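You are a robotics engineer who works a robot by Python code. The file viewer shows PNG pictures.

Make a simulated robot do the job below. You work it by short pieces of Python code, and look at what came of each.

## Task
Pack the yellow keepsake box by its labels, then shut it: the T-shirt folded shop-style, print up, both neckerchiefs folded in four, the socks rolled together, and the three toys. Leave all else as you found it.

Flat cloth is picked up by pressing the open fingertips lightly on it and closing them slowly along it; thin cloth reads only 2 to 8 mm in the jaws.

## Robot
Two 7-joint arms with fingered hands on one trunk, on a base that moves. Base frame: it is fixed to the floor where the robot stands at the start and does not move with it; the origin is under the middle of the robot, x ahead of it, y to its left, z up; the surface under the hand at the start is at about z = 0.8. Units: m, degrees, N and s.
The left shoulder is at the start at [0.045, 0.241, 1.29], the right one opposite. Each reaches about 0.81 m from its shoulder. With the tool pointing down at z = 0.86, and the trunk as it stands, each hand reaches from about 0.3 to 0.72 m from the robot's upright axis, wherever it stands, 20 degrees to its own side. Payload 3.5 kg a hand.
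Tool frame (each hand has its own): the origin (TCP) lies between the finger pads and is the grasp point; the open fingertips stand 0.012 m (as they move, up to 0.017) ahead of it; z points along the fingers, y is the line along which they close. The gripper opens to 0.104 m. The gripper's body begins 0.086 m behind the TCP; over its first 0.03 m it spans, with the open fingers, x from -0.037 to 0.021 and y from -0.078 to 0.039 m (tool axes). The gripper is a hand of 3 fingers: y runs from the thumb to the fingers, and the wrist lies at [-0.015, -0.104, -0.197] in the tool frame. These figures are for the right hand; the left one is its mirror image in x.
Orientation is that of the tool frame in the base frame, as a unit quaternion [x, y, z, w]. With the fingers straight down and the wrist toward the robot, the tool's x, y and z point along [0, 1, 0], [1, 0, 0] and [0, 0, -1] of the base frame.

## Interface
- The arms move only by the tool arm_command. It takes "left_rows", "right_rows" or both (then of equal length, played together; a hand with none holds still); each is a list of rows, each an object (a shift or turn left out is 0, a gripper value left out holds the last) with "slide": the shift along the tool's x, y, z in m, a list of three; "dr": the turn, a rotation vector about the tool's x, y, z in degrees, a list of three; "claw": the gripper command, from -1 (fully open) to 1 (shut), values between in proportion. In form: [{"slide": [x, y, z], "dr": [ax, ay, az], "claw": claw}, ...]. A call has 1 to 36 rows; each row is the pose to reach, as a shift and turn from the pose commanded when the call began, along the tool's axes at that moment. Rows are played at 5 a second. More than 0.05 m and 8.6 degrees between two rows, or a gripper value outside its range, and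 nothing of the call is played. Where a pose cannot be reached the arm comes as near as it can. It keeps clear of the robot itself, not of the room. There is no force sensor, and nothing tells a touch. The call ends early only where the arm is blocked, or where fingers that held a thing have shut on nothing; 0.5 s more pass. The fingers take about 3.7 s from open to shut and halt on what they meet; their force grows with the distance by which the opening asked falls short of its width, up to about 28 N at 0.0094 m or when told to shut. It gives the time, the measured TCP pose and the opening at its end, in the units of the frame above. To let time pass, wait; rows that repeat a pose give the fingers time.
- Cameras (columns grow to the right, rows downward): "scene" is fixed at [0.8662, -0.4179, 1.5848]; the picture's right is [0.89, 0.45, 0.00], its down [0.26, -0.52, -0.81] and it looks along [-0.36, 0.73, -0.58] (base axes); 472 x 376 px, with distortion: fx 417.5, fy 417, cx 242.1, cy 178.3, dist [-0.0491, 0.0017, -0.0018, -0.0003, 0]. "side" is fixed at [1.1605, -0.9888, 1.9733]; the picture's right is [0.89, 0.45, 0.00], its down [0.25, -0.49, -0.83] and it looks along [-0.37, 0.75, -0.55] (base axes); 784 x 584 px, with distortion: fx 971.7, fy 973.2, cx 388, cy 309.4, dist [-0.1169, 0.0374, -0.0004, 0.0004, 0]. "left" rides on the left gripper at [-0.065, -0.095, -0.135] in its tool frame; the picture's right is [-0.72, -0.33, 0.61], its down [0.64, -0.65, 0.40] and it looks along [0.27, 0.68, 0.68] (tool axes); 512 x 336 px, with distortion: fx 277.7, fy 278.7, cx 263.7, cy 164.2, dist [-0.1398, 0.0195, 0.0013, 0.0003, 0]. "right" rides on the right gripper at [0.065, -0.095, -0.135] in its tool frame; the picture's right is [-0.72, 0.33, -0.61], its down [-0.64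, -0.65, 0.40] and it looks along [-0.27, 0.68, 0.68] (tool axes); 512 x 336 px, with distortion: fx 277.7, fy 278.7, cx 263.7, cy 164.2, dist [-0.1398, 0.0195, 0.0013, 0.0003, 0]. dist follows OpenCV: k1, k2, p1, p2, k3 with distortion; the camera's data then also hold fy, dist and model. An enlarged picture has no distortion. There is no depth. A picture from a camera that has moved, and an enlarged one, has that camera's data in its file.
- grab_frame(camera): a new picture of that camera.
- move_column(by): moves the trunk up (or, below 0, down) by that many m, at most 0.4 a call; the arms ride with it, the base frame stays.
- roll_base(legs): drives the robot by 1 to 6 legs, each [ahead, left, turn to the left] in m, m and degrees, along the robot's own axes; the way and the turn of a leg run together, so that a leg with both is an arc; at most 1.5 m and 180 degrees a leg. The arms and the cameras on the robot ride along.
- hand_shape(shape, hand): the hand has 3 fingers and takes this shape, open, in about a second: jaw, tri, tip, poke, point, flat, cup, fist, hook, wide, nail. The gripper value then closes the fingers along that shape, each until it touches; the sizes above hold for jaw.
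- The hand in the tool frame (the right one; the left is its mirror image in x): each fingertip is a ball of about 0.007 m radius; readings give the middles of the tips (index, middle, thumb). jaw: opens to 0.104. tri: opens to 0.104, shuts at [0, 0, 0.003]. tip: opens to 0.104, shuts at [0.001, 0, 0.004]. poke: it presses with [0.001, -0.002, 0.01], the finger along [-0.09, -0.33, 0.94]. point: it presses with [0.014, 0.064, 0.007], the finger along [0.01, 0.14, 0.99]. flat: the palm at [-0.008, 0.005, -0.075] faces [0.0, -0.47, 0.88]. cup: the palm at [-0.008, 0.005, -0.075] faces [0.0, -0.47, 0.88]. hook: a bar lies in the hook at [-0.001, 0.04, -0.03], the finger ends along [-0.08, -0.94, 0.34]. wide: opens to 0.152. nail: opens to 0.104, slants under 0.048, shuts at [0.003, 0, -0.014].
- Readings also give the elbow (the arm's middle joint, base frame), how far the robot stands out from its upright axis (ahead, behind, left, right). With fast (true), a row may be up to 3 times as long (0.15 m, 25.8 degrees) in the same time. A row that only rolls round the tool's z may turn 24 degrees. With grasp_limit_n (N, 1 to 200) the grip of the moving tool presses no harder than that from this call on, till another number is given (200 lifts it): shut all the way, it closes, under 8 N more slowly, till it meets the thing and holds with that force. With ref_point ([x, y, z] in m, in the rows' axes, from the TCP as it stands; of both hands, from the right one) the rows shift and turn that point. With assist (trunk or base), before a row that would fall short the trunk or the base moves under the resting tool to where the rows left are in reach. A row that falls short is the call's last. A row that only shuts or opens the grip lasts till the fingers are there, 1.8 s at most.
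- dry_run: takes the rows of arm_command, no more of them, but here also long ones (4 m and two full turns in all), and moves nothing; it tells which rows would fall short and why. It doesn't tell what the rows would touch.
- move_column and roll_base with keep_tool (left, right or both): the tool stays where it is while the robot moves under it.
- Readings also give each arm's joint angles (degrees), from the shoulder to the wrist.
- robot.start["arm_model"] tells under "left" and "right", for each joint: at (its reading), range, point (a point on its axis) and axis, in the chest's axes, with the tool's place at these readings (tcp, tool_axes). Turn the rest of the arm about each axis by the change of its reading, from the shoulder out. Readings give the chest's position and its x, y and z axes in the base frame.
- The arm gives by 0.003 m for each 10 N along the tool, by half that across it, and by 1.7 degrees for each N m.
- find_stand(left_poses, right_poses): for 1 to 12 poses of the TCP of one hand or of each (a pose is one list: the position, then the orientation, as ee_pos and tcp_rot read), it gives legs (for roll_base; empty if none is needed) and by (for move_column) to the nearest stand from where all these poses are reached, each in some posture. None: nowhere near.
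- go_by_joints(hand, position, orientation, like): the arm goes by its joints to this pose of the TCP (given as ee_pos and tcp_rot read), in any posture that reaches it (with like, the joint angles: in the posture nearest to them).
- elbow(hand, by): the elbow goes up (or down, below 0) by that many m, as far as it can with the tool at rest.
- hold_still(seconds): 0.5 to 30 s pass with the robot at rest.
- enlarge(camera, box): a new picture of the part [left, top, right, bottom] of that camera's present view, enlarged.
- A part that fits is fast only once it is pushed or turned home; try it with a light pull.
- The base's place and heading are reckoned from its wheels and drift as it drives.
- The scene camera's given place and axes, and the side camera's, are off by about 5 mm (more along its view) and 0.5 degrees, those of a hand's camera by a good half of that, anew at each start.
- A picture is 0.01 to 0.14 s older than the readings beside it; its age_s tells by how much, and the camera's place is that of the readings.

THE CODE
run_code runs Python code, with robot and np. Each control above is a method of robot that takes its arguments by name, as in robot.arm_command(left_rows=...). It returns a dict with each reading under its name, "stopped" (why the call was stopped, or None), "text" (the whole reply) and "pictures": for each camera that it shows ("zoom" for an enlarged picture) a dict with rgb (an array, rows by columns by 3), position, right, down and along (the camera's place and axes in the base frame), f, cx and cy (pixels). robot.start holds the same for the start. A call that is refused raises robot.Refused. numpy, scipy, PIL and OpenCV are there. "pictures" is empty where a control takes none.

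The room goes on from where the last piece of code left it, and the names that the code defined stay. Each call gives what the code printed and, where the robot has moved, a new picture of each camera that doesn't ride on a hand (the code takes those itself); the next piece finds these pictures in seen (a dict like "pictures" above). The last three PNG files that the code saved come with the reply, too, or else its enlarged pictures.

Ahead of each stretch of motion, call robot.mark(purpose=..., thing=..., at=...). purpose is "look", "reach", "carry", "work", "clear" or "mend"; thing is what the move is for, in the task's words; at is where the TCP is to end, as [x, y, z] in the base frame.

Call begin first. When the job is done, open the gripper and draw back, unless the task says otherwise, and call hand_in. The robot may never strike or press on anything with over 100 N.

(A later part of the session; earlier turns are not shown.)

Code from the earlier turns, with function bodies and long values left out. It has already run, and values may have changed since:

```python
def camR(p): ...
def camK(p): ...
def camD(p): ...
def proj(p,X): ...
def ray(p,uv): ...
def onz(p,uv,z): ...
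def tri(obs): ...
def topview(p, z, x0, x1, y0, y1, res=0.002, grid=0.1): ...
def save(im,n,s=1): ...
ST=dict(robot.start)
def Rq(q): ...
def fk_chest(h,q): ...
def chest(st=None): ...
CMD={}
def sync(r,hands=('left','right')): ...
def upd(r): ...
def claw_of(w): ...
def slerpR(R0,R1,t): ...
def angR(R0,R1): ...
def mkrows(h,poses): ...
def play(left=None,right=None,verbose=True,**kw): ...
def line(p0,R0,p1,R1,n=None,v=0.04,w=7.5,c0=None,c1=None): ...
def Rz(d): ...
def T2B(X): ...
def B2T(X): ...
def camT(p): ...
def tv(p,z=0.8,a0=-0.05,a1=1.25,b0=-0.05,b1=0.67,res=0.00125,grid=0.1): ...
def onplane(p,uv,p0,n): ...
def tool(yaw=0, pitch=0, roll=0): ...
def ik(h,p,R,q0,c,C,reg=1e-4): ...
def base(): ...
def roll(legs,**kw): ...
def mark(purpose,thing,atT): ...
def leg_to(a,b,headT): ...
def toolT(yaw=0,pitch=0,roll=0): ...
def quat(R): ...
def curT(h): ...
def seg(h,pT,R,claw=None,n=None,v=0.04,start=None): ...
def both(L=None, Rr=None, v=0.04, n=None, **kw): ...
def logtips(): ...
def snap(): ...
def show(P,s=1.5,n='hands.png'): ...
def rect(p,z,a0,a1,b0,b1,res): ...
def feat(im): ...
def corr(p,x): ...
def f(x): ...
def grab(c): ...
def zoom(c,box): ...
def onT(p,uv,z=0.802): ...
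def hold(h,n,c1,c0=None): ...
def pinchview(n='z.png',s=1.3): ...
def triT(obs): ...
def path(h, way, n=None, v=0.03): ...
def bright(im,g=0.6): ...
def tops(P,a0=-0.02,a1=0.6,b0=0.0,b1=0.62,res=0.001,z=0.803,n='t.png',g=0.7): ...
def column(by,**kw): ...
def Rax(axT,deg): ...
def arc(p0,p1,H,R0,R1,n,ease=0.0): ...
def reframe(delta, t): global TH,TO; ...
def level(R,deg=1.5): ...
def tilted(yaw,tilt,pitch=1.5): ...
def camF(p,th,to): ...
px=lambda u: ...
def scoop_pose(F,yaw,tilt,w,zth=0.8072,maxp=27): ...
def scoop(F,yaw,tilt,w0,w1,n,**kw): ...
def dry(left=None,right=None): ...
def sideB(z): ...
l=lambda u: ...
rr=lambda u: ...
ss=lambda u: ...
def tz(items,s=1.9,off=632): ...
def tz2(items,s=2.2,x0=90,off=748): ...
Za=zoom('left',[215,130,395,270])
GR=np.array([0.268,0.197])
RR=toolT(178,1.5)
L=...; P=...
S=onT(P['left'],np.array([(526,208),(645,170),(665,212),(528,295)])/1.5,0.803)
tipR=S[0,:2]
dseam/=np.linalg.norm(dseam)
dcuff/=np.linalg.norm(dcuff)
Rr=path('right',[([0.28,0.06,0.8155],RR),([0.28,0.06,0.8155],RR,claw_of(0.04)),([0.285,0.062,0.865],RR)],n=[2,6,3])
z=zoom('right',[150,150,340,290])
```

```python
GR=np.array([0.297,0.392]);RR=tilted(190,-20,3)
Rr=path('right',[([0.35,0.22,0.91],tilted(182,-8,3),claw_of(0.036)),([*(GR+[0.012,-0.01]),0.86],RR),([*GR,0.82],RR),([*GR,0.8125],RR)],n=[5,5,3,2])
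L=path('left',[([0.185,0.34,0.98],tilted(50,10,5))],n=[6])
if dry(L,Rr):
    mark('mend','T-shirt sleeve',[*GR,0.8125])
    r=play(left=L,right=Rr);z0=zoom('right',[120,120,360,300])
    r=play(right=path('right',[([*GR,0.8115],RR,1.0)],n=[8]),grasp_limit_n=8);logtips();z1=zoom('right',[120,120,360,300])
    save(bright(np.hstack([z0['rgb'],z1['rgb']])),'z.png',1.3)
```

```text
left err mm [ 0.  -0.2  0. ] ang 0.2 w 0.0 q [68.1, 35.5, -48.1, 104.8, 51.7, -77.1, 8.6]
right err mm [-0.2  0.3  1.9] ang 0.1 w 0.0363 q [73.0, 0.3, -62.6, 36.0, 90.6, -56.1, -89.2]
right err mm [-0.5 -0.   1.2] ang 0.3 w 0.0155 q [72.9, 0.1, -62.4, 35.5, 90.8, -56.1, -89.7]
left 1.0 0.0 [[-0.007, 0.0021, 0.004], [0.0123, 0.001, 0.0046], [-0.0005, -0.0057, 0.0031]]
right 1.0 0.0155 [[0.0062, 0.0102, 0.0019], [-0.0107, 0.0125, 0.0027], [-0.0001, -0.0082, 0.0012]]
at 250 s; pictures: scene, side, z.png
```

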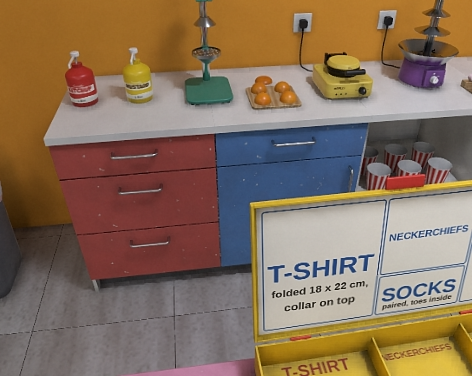

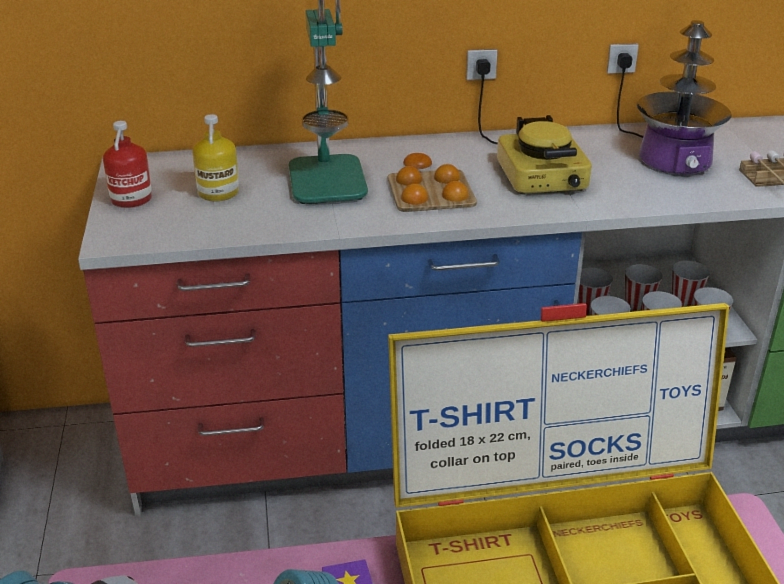

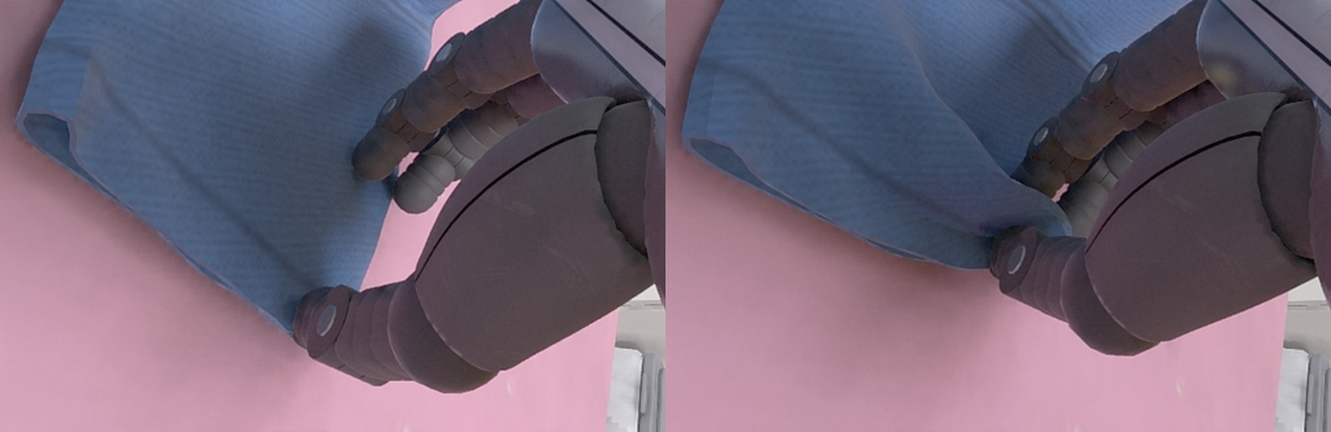

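```python
RR2=tilted(148,-8,3);RL2=tilted(50,16,4)
Rr=path('right',[([0.315,0.385,0.86],slerpR(RR,RR2,0.3)),([0.47,0.335,0.905],RR2),([0.48,0.375,0.86],RR2),([0.484,0.39,0.828],RR2)],n=[3,7,4,3])
L=path('left',[([0.19,0.345,0.98],tilted(50,10,5)),([0.212,0.385,0.965],tilted(50,12,4)),([0.217,0.45,0.89],RL2),([0.219,0.478,0.832],RL2)],n=[3,7,4,3])
if dry(L,Rr):
    mark('mend','T-shirt shoulders',[0.219,0.478,0.832])
    r=play(left=L,right=Rr);logtips();P=snap();show(P)
```

```text
left err mm [ 0.7 -0.2 -0.6] ang 0.2 w 0.0 q [70.2, 10.1, -55.6, 48.3, 44.3, -46.9, -14.6]
right err mm [-0.3 -0.2 -0.2] ang 0.2 w 0.0141 q [68.7, 33.3, -66.3, 72.4, 76.4, -48.6, -31.0]
left 1.0 0.0 [[-0.007, 0.0021, 0.004], [0.0123, 0.001, 0.0046], [-0.0005, -0.0057, 0.0031]]
right 1.0 0.0141 [[0.0057, 0.0092, 0.0019], [-0.0111, 0.0118, 0.0022], [-0.0006, -0.0067, 0.0007]]
at 254 s; pictures: scene, side, hands.png
```

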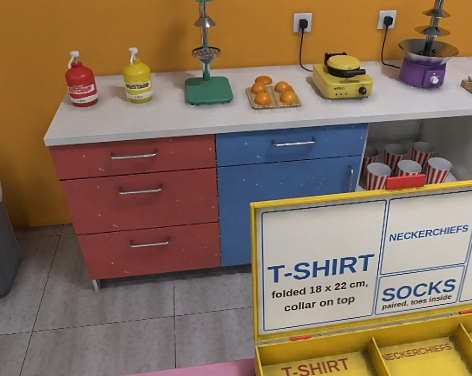

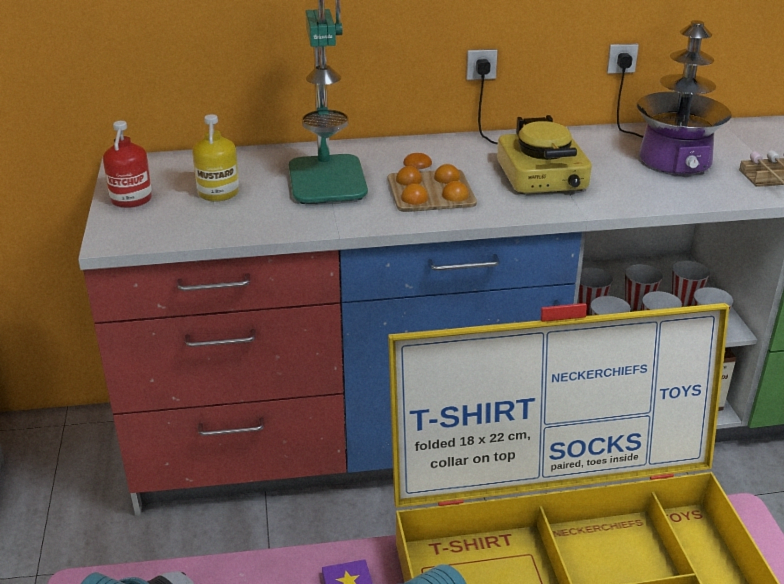

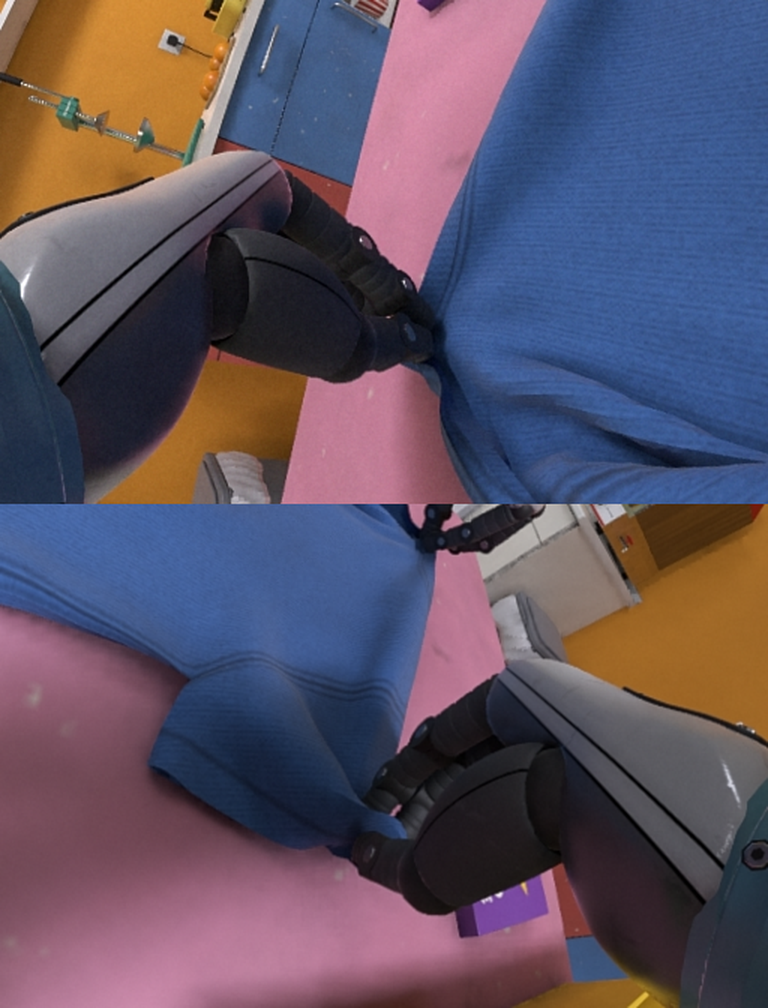

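```python
Rr=path('right',[([0.481,0.395,0.868],RR2),([0.481,0.39,0.868],RR2),([0.482,0.368,0.84],RR2),([0.483,0.36,0.822],RR2)],n=[3,2,3,2])
L=path('left',[([0.221,0.483,0.875],RL2),([0.221,0.478,0.875],RL2),([0.22,0.456,0.845],RL2),([0.219,0.447,0.824],RL2)],n=[3,2,3,2])
if dry(L,Rr):
    r=play(left=L,right=Rr)
    # left lets go: open wide, slip the fingers out along their length
    L=path('left',[([0.223,0.452,0.826],RL2,claw_of(0.06)),([0.232,0.466,0.85],tilted(50,16,-6),claw_of(0.07))],n=[9,3])
    mark('clear','T-shirt collar',[0.232,0.466,0.85])
    if dry(L):
        r=play(left=L);P=snap();show(P)
```

```text
left err mm [-0.   0.3 -0.3] ang 0.2 w 0.0 q [65.8, 16.0, -57.9, 62.3, 39.9, -49.9, -5.7]
right err mm [-0.   0.   0.3] ang 0.1 w 0.0141 q [66.5, 38.1, -68.0, 82.2, 72.5, -47.0, -23.9]
left err mm [ 0.1  0.3 -0.5] ang 0.1 w 0.067 q [76.6, 3.9, -58.7, 41.1, 43.3, -57.6, -11.1]
at 262 s; pictures: scene, side, hands.png
```

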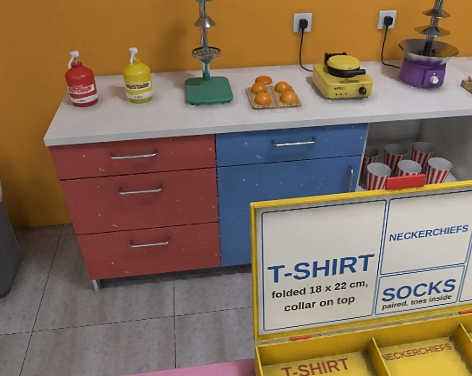

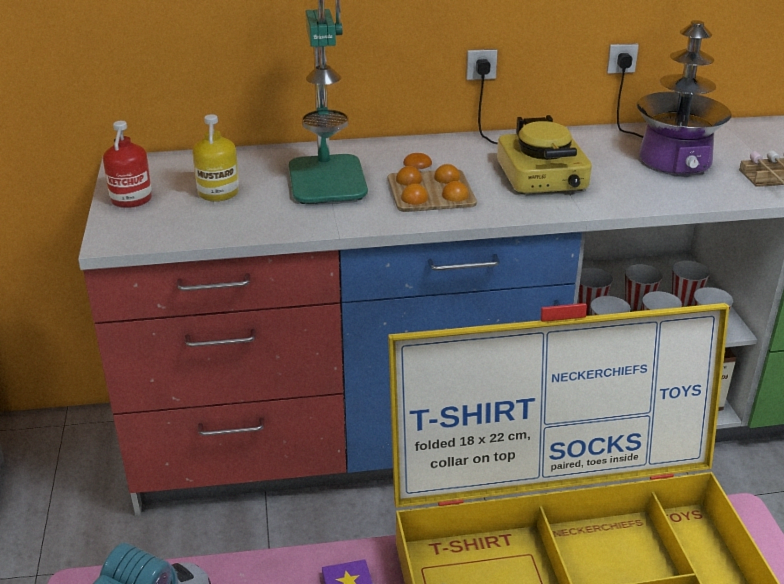

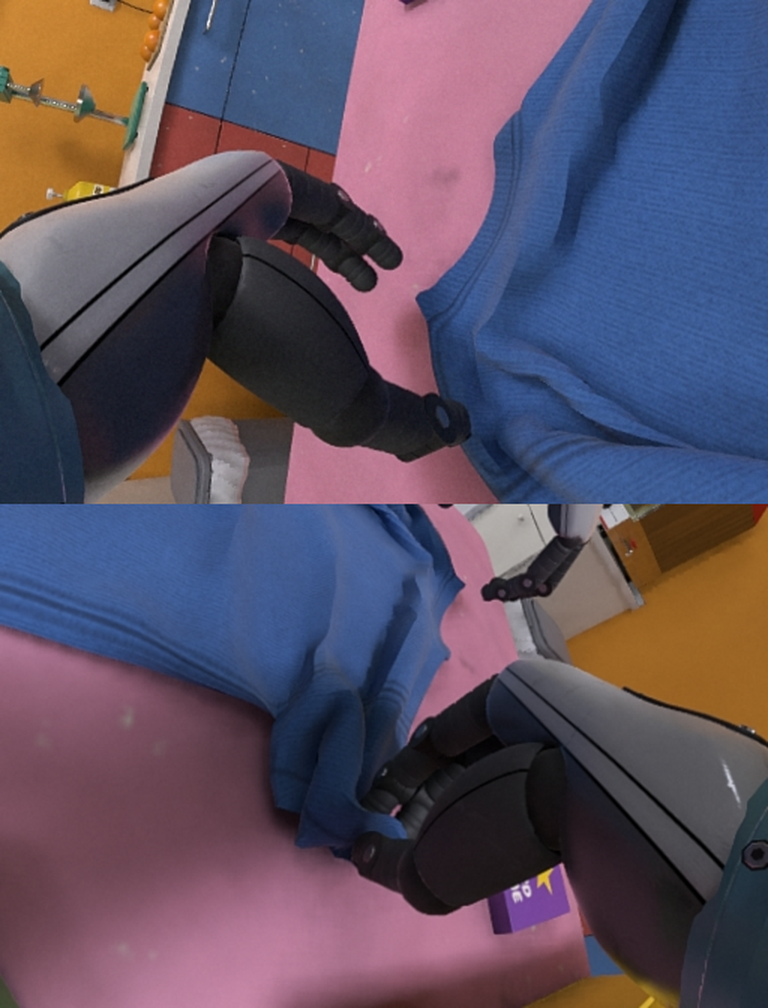

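```python
L=path('left',[([0.225,0.455,0.90],tilted(50,14,-4),claw_of(0.06)),([0.08,0.33,1.04],tilted(55,0,-8),claw_of(0.036))],n=[2,7])
mark('reach','T-shirt sleeve',[0.08,0.33,1.04])
if dry(L):
    r=play(left=L);P=snap();save(P['left']['rgb'],'hands.png',1.6);save(bright(tv(P['left'],0.806,0.0,0.55,0.05,0.58,0.0007,0.05),0.7),'t.png')
```

```text
left err mm [-0.5 -0.2 -0.1] ang 0.2 w 0.0355 q [77.8, 40.3, -40.2, 90.4, 69.7, -95.2, 1.4]
at 264 s; pictures: scene, side, hands.png, t.png
```

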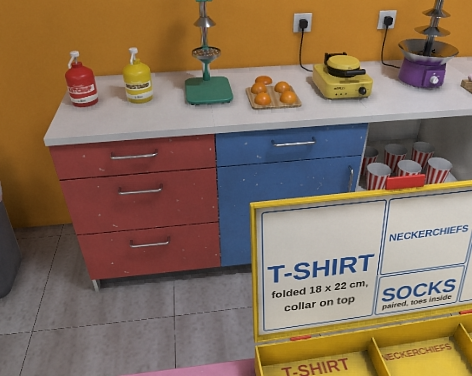

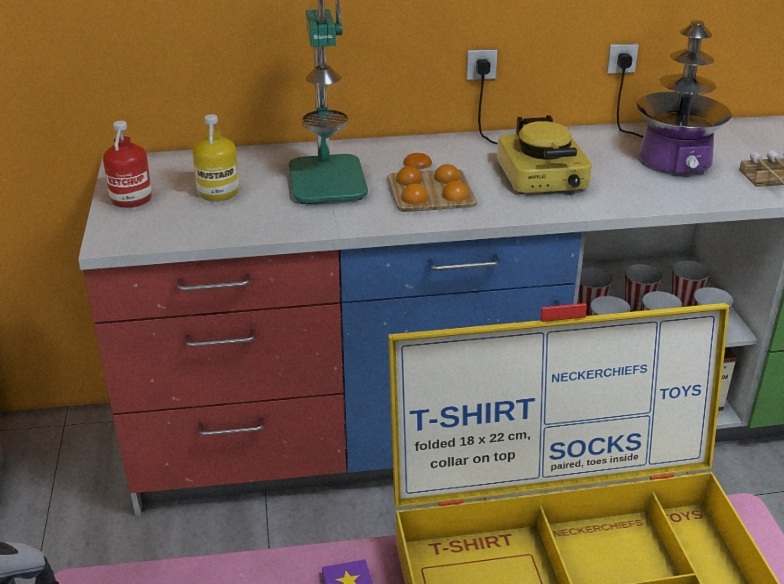

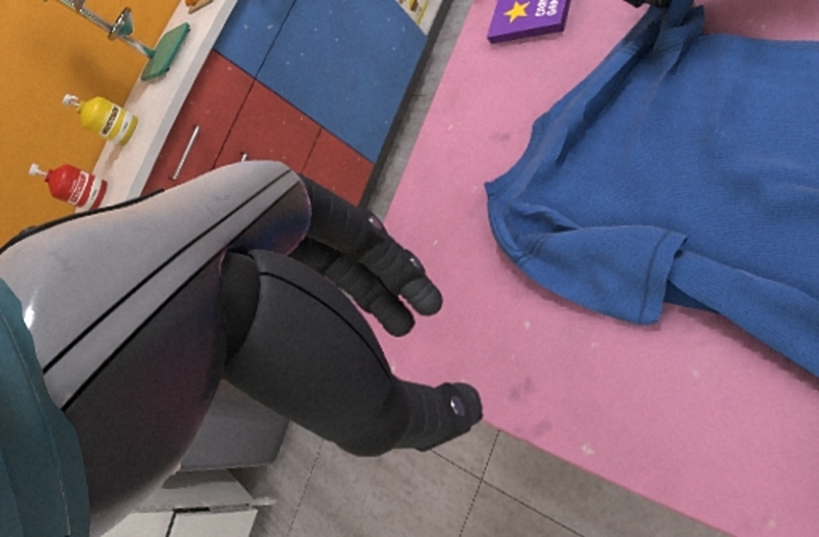

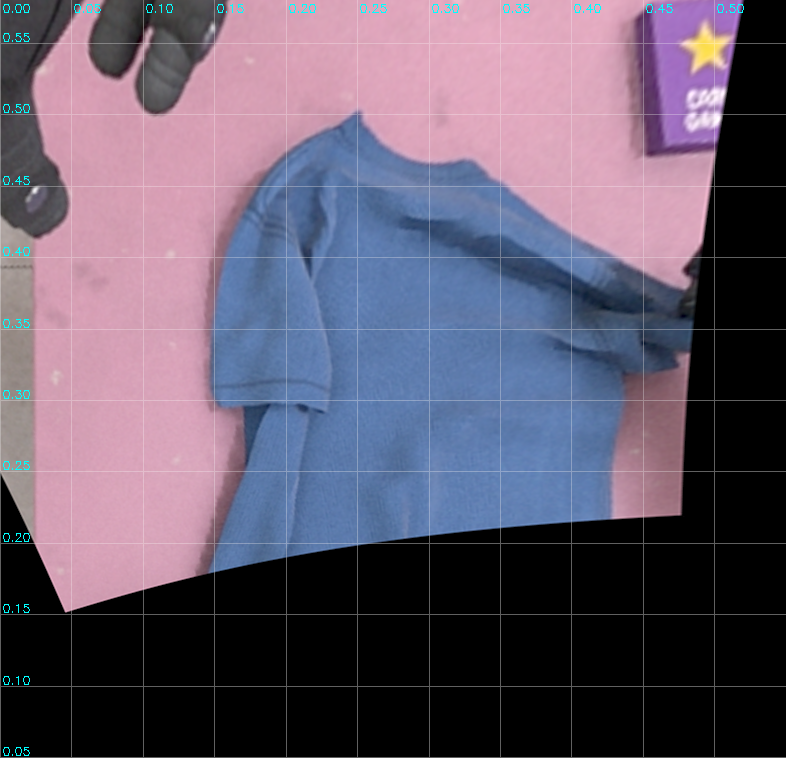

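```python
GL=np.array([0.160,0.331]);RL=toolT(88,1.5)
L=path('left',[([*GL,0.86],RL),([*GL,0.818],RL),([*GL,0.8125],RL)],n=[7,3,2])
if dry(L):
    r=play(left=L)
    r=play(left=path('left',[([*GL,0.8115],RL,1.0)],n=[8]),grasp_limit_n=8);logtips()
    if ST['left_gripper_width']>0.003:
        RL2=tilted(34,8,3)
        L=path('left',[([0.155,0.331,0.84],RL),([0.095,0.365,0.845],slerpR(RL,RL2,0.65)),([0.064,0.398,0.826],RL2)],n=[3,6,4]);Rr=path('right',[([0.483,0.362,0.826],RR2),([0.487,0.385,0.826],RR2),([0.488,0.398,0.826],RR2)],n=[3,6,4])
        if dry(L,Rr):
            mark('mend','T-shirt sleeve',[0.064,0.398,0.826])
            r=play(left=L,right=Rr);logtips();P=snap();show(P);tops(P,0.0,0.55,0.1,0.58,0.0009,z=0.806)
```

```text
left err mm [-0.1  0.5  0.8] ang 0.2 w 0.0366 q [49.6, 32.2, -52.5, 99.2, 22.3, -73.7, 48.9]
left err mm [-0.3  0.3 -0.1] ang 0.2 w 0.0133 q [49.5, 32.2, -52.6, 99.1, 22.1, -73.5, 48.9]
left 1.0 0.0133 [[-0.0066, 0.0095, 0.0026], [0.0106, 0.0103, 0.0025], [-0.0007, -0.0057, 0.0005]]
right 1.0 0.0141 [[0.0057, 0.0092, 0.0019], [-0.0102, 0.012, 0.0034], [-0.0006, -0.0067, 0.0007]]
left err mm [-0.1  0.8 -0.6] ang 0.4 w 0.0059 q [62.9, 38.2, -51.9, 64.9, 82.5, -54.7, -49.1]
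right err mm [ 0.2  0.4 -0.2] ang 0.2 w 0.0141 q [69.3, 32.3, -66.3, 69.2, 78.3, -48.6, -33.8]
left 1.0 0.0059 [[-0.0066, 0.0095, 0.0026], [0.0113, 0.0069, 0.0021], [-0.0004, -0.0051, 0.0009]]
right 1.0 0.0141 [[0.0057, 0.0092, 0.0019], [-0.0102, 0.012, 0.0034], [-0.0006, -0.0067, 0.0007]]
at 272 s; pictures: scene, side, hands.png, t.png
```

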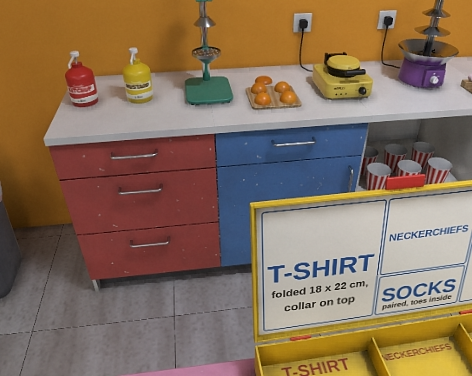

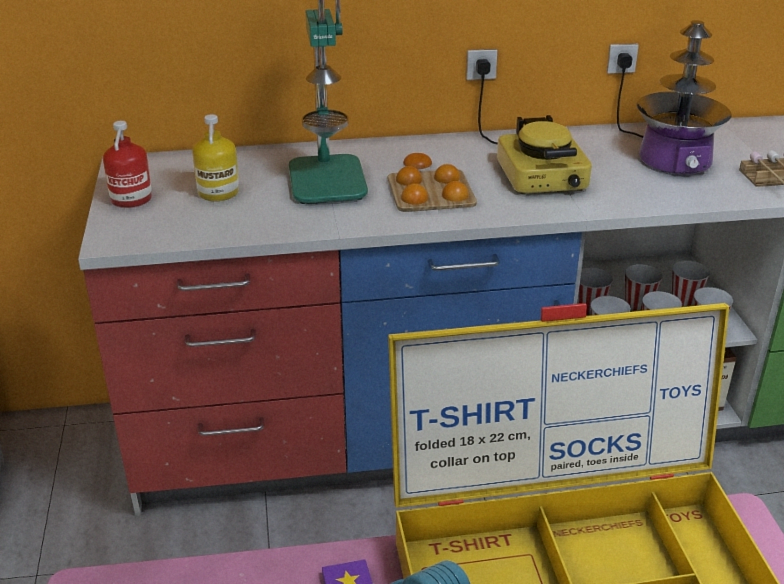

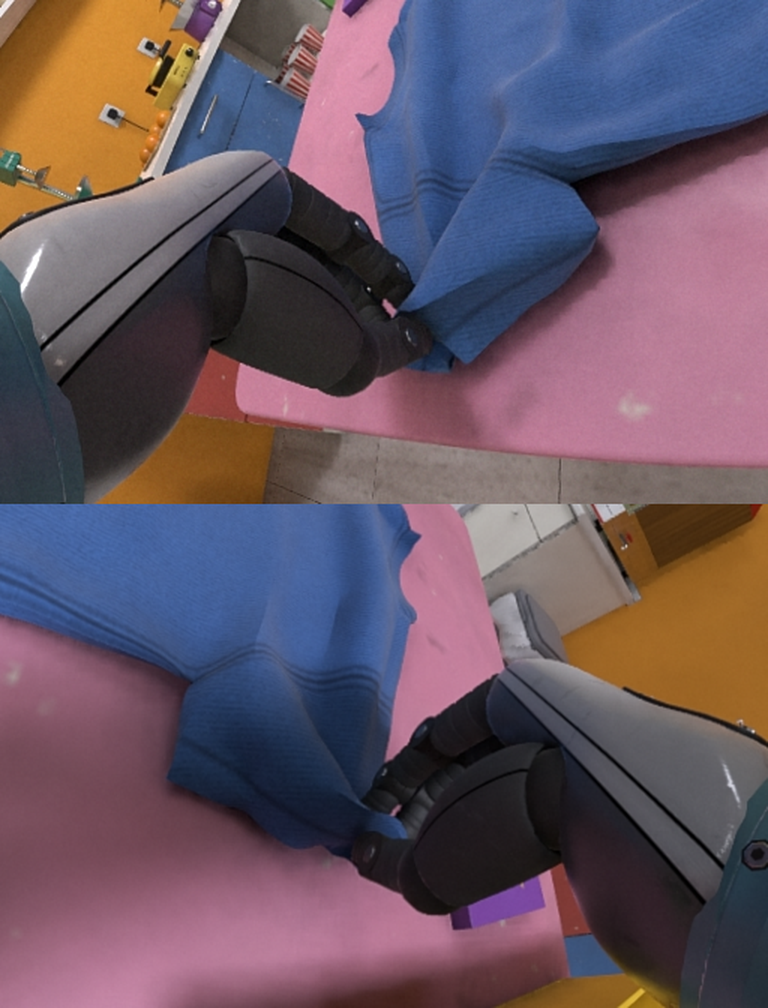

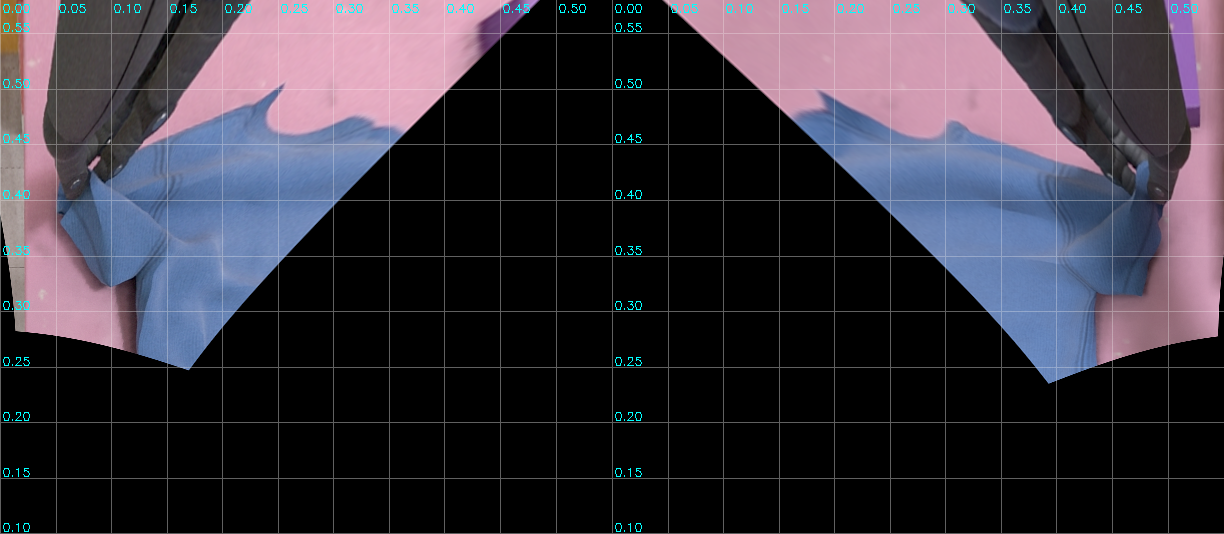

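```python
RR3=Rax([0,1,0],-28)@tilted(150,-16,0)
Rr=arc([0.488,0.398,0.826],[0.288,0.398,0.838],0.048,RR2,RR3,14)
if dry(right=Rr):
    mark('work','T-shirt',[0.288,0.398,0.838])
    r=play(right=Rr);logtips();P=snap();show(P);tops(P,0.05,0.5,0.15,0.55,0.0008,z=0.812)
```

```text
right err mm [-0.2  0.5  0.3] ang 0.2 w 0.0133 q [83.5, -19.5, -87.6, 26.2, 52.4, -61.2, -17.9]
left 1.0 0.0059 [[-0.0066, 0.0095, 0.0026], [0.0113, 0.0069, 0.0021], [-0.0004, -0.0051, 0.0009]]
right 1.0 0.0133 [[0.0057, 0.0092, 0.0019], [-0.0102, 0.012, 0.0034], [-0.0006, -0.0067, 0.0007]]
at 276 s; pictures: scene, side, hands.png, t.png
```

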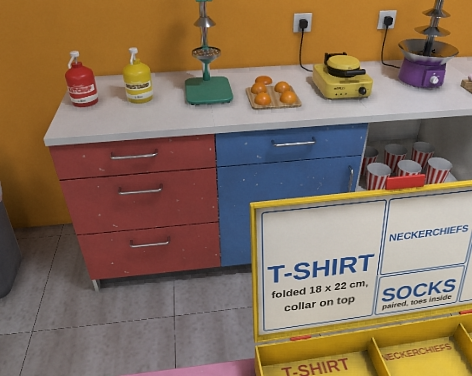

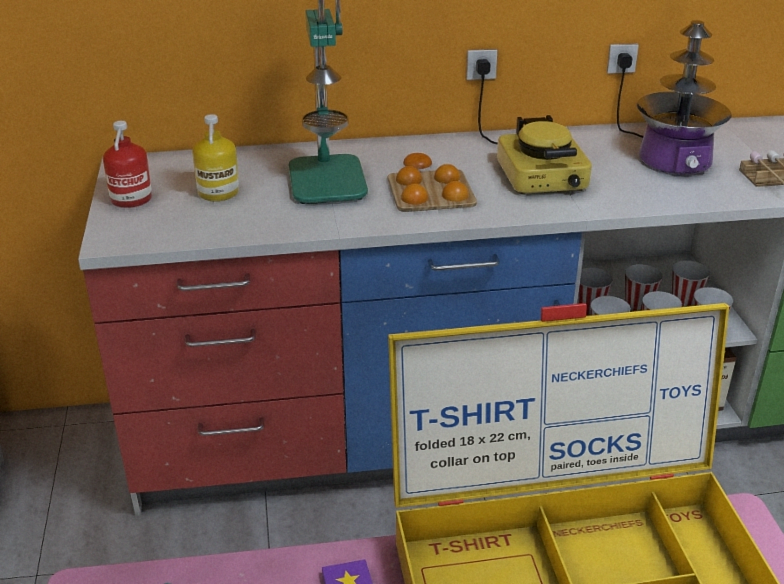

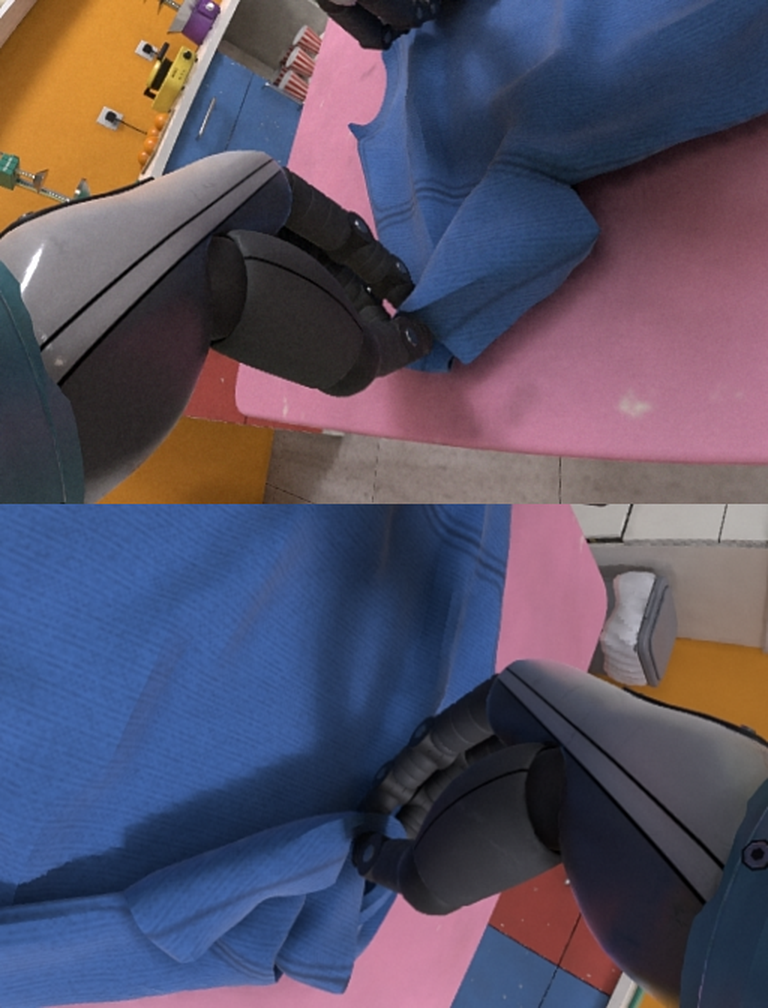

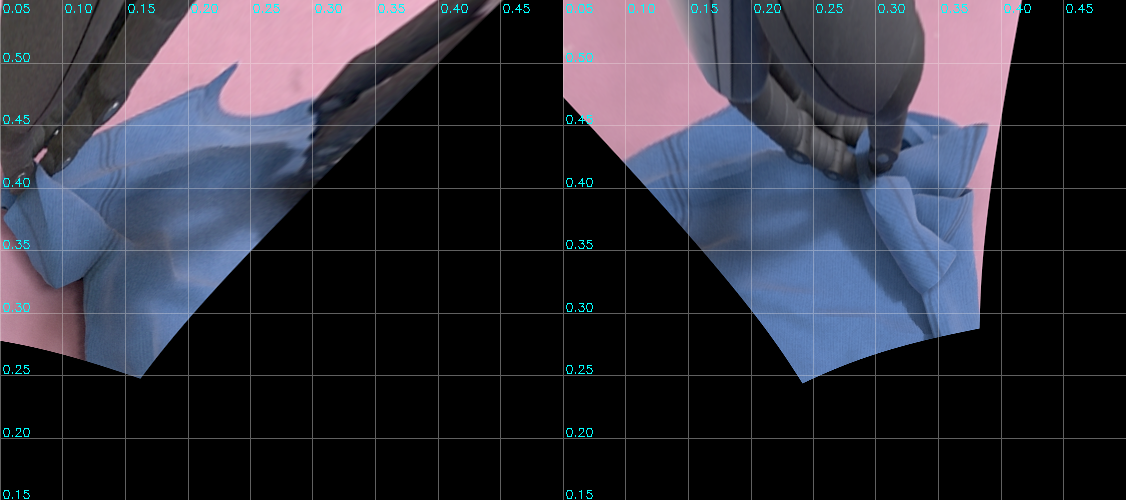

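```python
RR4=Rax([0,1,0],-16)@tilted(148,-18,0)
Rr=path('right',[([0.262,0.398,0.832],RR4),([0.257,0.399,0.831],RR4,claw_of(0.04)),([0.25,0.40,0.875],RR4)],n=[3,7,3])
if dry(right=Rr):
    mark('work','T-shirt',[0.257,0.399,0.831])
    r=play(right=Rr);p=grab('right');save(bright(p['rgb'],0.7),'z.png',1.5)
```

```text
right err mm [-0.3 -0.2  0.1] ang 0.2 w 0.0396 q [85.3, -14.4, -82.9, 38.8, 51.3, -60.0, -8.9]
at 280 s; pictures: scene, side, z.png
```

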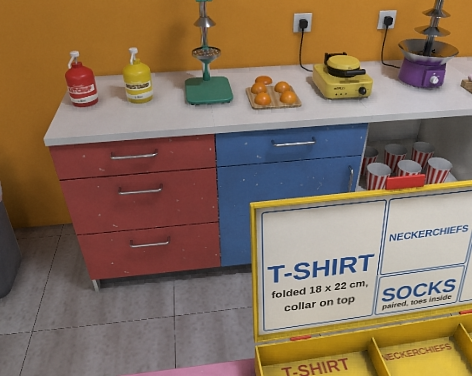

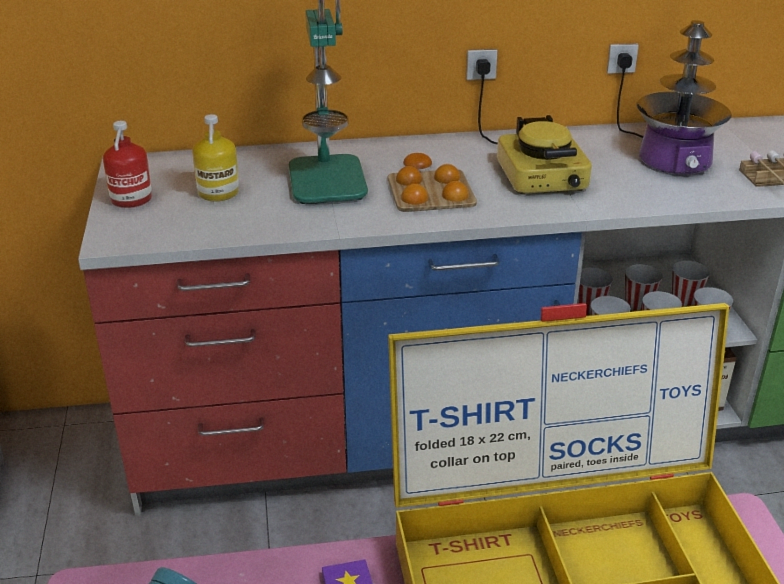

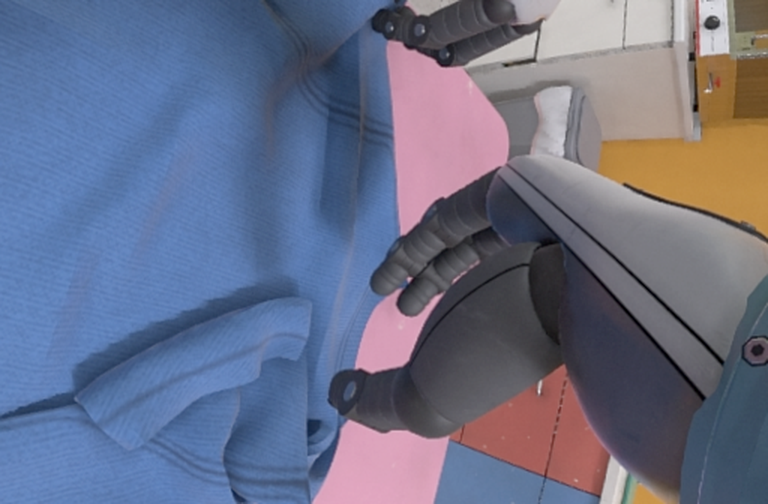

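```python
RL3=Rax([0,1,0],22)@tilted(32,16,0)
Rr=path('right',[([0.30,0.38,0.93],slerpR(RR4,tilted(130,-5,-10),0.3)),([0.47,0.22,1.03],tilted(128,-3,-8))],n=[3,11])
L=arc([0.064,0.398,0.826],[0.272,0.398,0.843],0.046,RL2,RL3,14)
if dry(L,Rr):
    mark('work','T-shirt',[0.272,0.398,0.843])
    r=play(left=L,right=Rr);logtips();P=snap();show(P);tops(P,0.05,0.5,0.0,0.55,0.0008,z=0.812)
```

```text
left err mm [-0.4  0.3 -0.1] ang 0.2 w 0.0059 q [76.3, 7.1, -74.1, 63.4, 41.8, -69.0, -12.8]
right err mm [-0.5 -0.4 -0.3] ang 0.2 w 0.0396 q [90.7, 46.1, -65.0, 121.6, 75.6, -86.9, 33.7]
left 1.0 0.0059 [[-0.0065, 0.0096, 0.003], [0.0113, 0.0069, 0.0021], [-0.0019, -0.0058, 0.0007]]
right 0.23 0.0396 [[0.0051, 0.0264, 0.0041], [-0.0106, 0.0275, 0.0037], [0.0003, -0.0281, 0.0031]]
at 284 s; pictures: scene, side, hands.png, t.png
```

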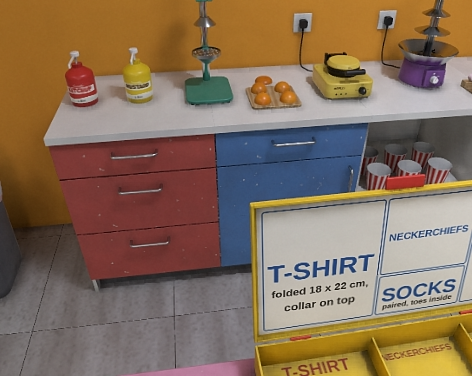

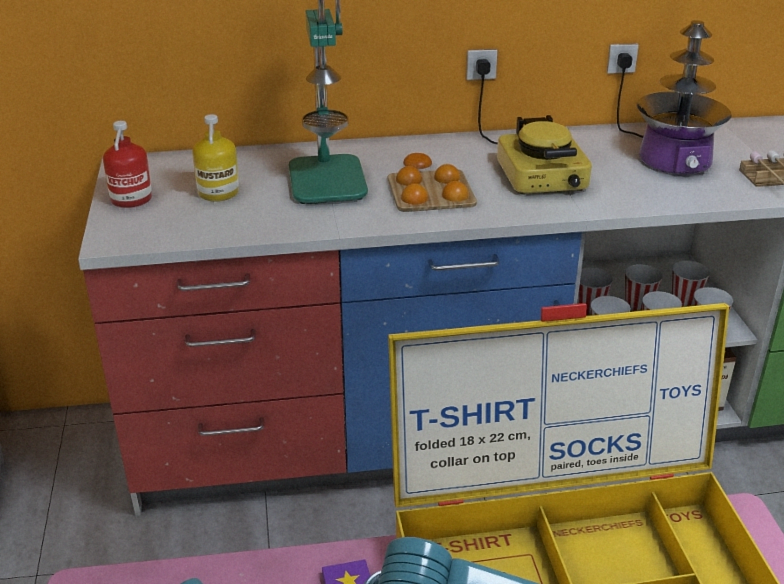

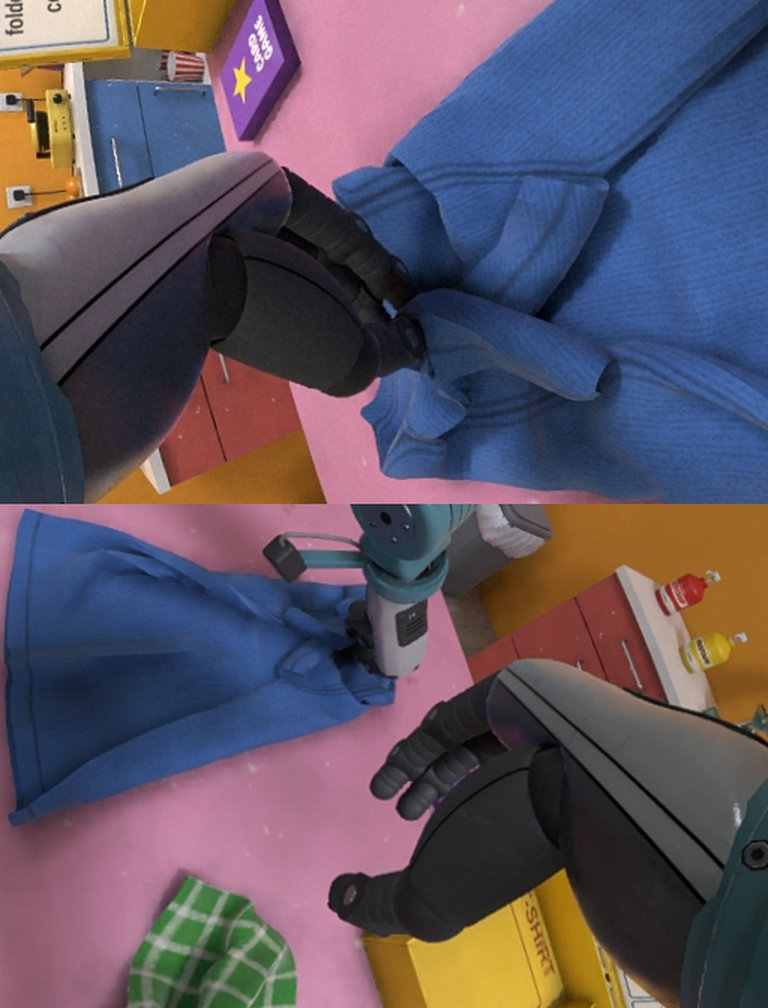

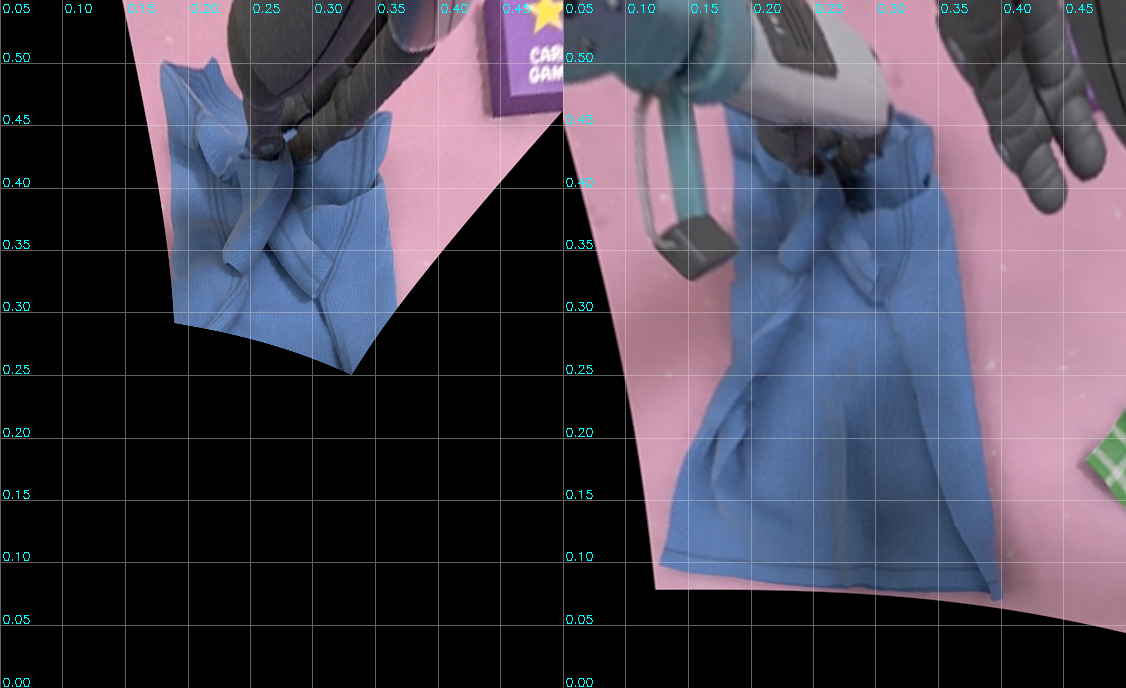

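```python
L=path('left',[([0.274,0.398,0.837],RL3),([0.279,0.399,0.836],RL3,claw_of(0.04)),([0.284,0.40,0.88],RL3)],n=[1,7,3])
mark('clear','T-shirt',[0.284,0.40,0.88])
r=play(left=L);p=grab('left');save(bright(p['rgb'],0.7),'z0.png',1.2)
```

```text
left err mm [-0.   0.1  0.2] ang 0.3 w 0.0389 q [79.4, 5.6, -72.2, 63.9, 43.3, -73.2, -13.3]
at 288 s; pictures: scene, side, z0.png
```

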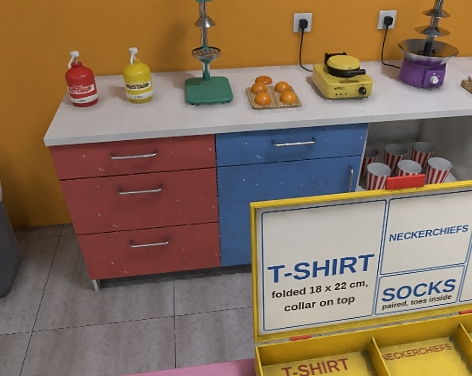

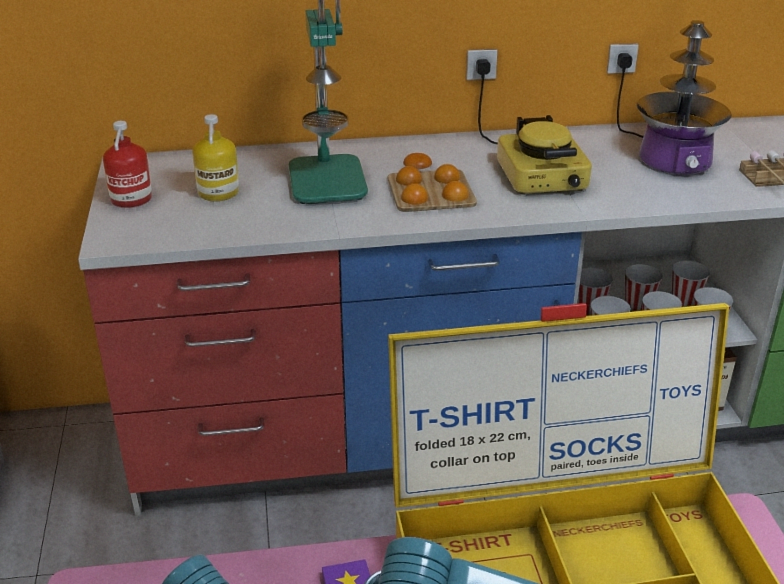

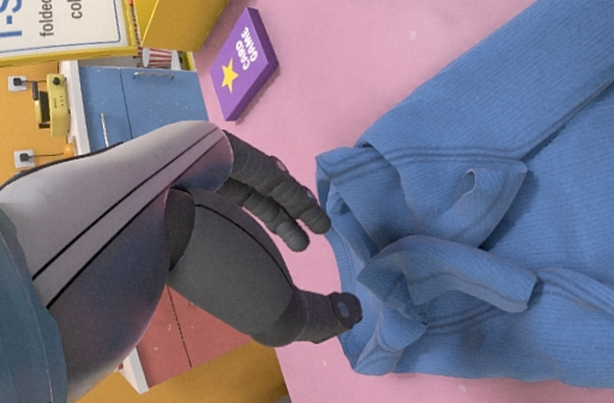

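```python
import time
print(curT('left'), curT('right'))
```

```text
[0.284 0.4   0.88 ] [0.47 0.22 1.03]
at 288 s; pictures: none, as the robot has not moved
```

```python
P=snap();show(P)
tops(P,-0.02,0.6,-0.05,0.6)
print(CMD['left'][1].round(2), CMD['right'][1].round(2))
print({k:v for k,v in ST.items() if k not in('pictures','text')})
```

```text
[[-0.78  0.32 -0.54]
 [ 0.44  0.89 -0.1 ]
 [ 0.45 -0.32 -0.84]] [[-0.27 -0.95  0.15]
 [-0.96  0.27  0.01]
 [-0.05 -0.14 -0.99]]
{'stopped': None, 'clock': 287.8, 'left_ee_pos': [0.5371, -0.3348, 0.8802], 'left_tcp_rot': [0.204, 0.937, -0.111, -0.262], 'left_gripper_width': 0.0389, 'left_shape': 'jaw', 'left_fingertips': [[-0.0051, 0.0275, 0.0038], [0.011, 0.0274, 0.0038], [0.0008, -0.0268, 0.0033]], 'left_joint angles': [79.4, 5.6, -72.2, 63.9, 43.3, -73.2, -13.3], 'left_elbow': [0.538, -0.674, 1.074], 'right_ee_pos': [0.7933, -0.37, 1.0297], 'right_tcp_rot': [-0.601, 0.796, -0.039, 0.063], 'right_gripper_width': 0.0396, 'right_shape': 'jaw', 'right_fingertips': [[0.0051, 0.0264, 0.0041], [-0.0106, 0.0275, 0.0037], [0.0003, -0.0281, 0.0031]], 'right_joint angles': [90.7, 46.0, -65.1, 121.5, 75.7, -87.0, 33.6], 'right_elbow': [1.122, -0.317, 1.146], 'trunk travel left (down, up)': [-0.265, 0.489], 'robot x, y, heading': [0.9466, -0.8287, 126.5], 'stands out': [0.68, 0.24, 0.32, 0.51], 'chest position': [0.9159, -0.7775, 1.1706], 'chest axes': [[-0.5873, 0.7939, -0.1576], [-0.804, -0.5947, 0.0], [-0.0937, 0.1266, 0.9875]], 'arm_model': {'left': {'at': [69.92, 56.33, -38.62, 115.91, 61.7, -98.41, 43.2], 'range': [[-66.0, 170.0], [-23.0, 147.0], [-147.0, 147.0], [2.0, 144.0], [-164.0, 164.0], [-115.0, 115.0], [-172.0, 172.0]], 'point': [[0.02, 0.1735, 0.0], [0.02, 0.2405, 0.0], [0.0671, 0.3158, -0.0172], [0.1988, 0.4816, -0.0414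], [0.262, 0.4386, 0.0125], [0.3477, 0.3109, 0.1229], [0.3837, 0.3109, 0.0813]], 'axis': [[0.0, -1.0, 0.0], [0.3433, 0.0, 0.9392], [-0.5208, -0.8322, 0.1903], [0.3965, -0.4332, -0.8094], [-0.4525, 0.6749, -0.5829], [-0.5153, -0.7314, -0.4468], [-0.6538, -0.0016, 0.7567]], 'slides': [False, False, False, False, False, False, False], 'tcp': [0.4651, 0.296, -0.0669], 'tool_axes': [[-0.0038, 1.0, -0.0011], [0.9978, 0.0038, 0.0668], [0.0668, -0.0009, -0.9978]]}, 'right': {'at': [108.18, 39.55, -76.15, 117.72, -105.98, 97.03, -104.92], 'range': [[-66.0, 170.0], [-23.0, 147.0], [-147.0, 147.0], [2.0, 144.0], [-164.0, 164.0], [-115.0, 115.0], [-172.0, 172.0]], 'point': [[0.02, -0.1735, 0.0], [0.02, -0.2405, 0.0], [0.0863, -0.2981, 0.0218], [0.2557, -0.4111, 0.0846], [0.2912, -0.3318, 0.1195], [0.3127, -0.1503, 0.1688], [0.3487, -0.1503, 0.1273]], 'axis': [[0.0, -1.0, 0.0], [0.312, 0.0, -0.9501], [0.7325, -0.6368, 0.2406], [-0.4478, -0.1845, 0.8749], [0.1132, 0.9589, 0.2602], [-0.7294, 0.258, -0.6336], [0.6558, -0.0001, -0.755]], 'slides': [False, False, False, False, False, False, False], 'tcp': [0.4305, -0.1352, -0.0207], 'tool_axes': [[0.0005, 1.0, 0.0003], [0.9976, -0.0006, 0.0694], [0.0694, 0.0002, -0.9976]]}}, "right joints allow a turn about the tool's z of": [160.0, -190.0], "left joints allow a turn about the tool's z of": [30.0, -90.0], 'stopped in row 7 (left hand)': 'the held thing left the tool; the commanded pose is now the measured one', 'cut short': 'leg 2'}
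at 288 s; pictures: hands.png, t.png
```

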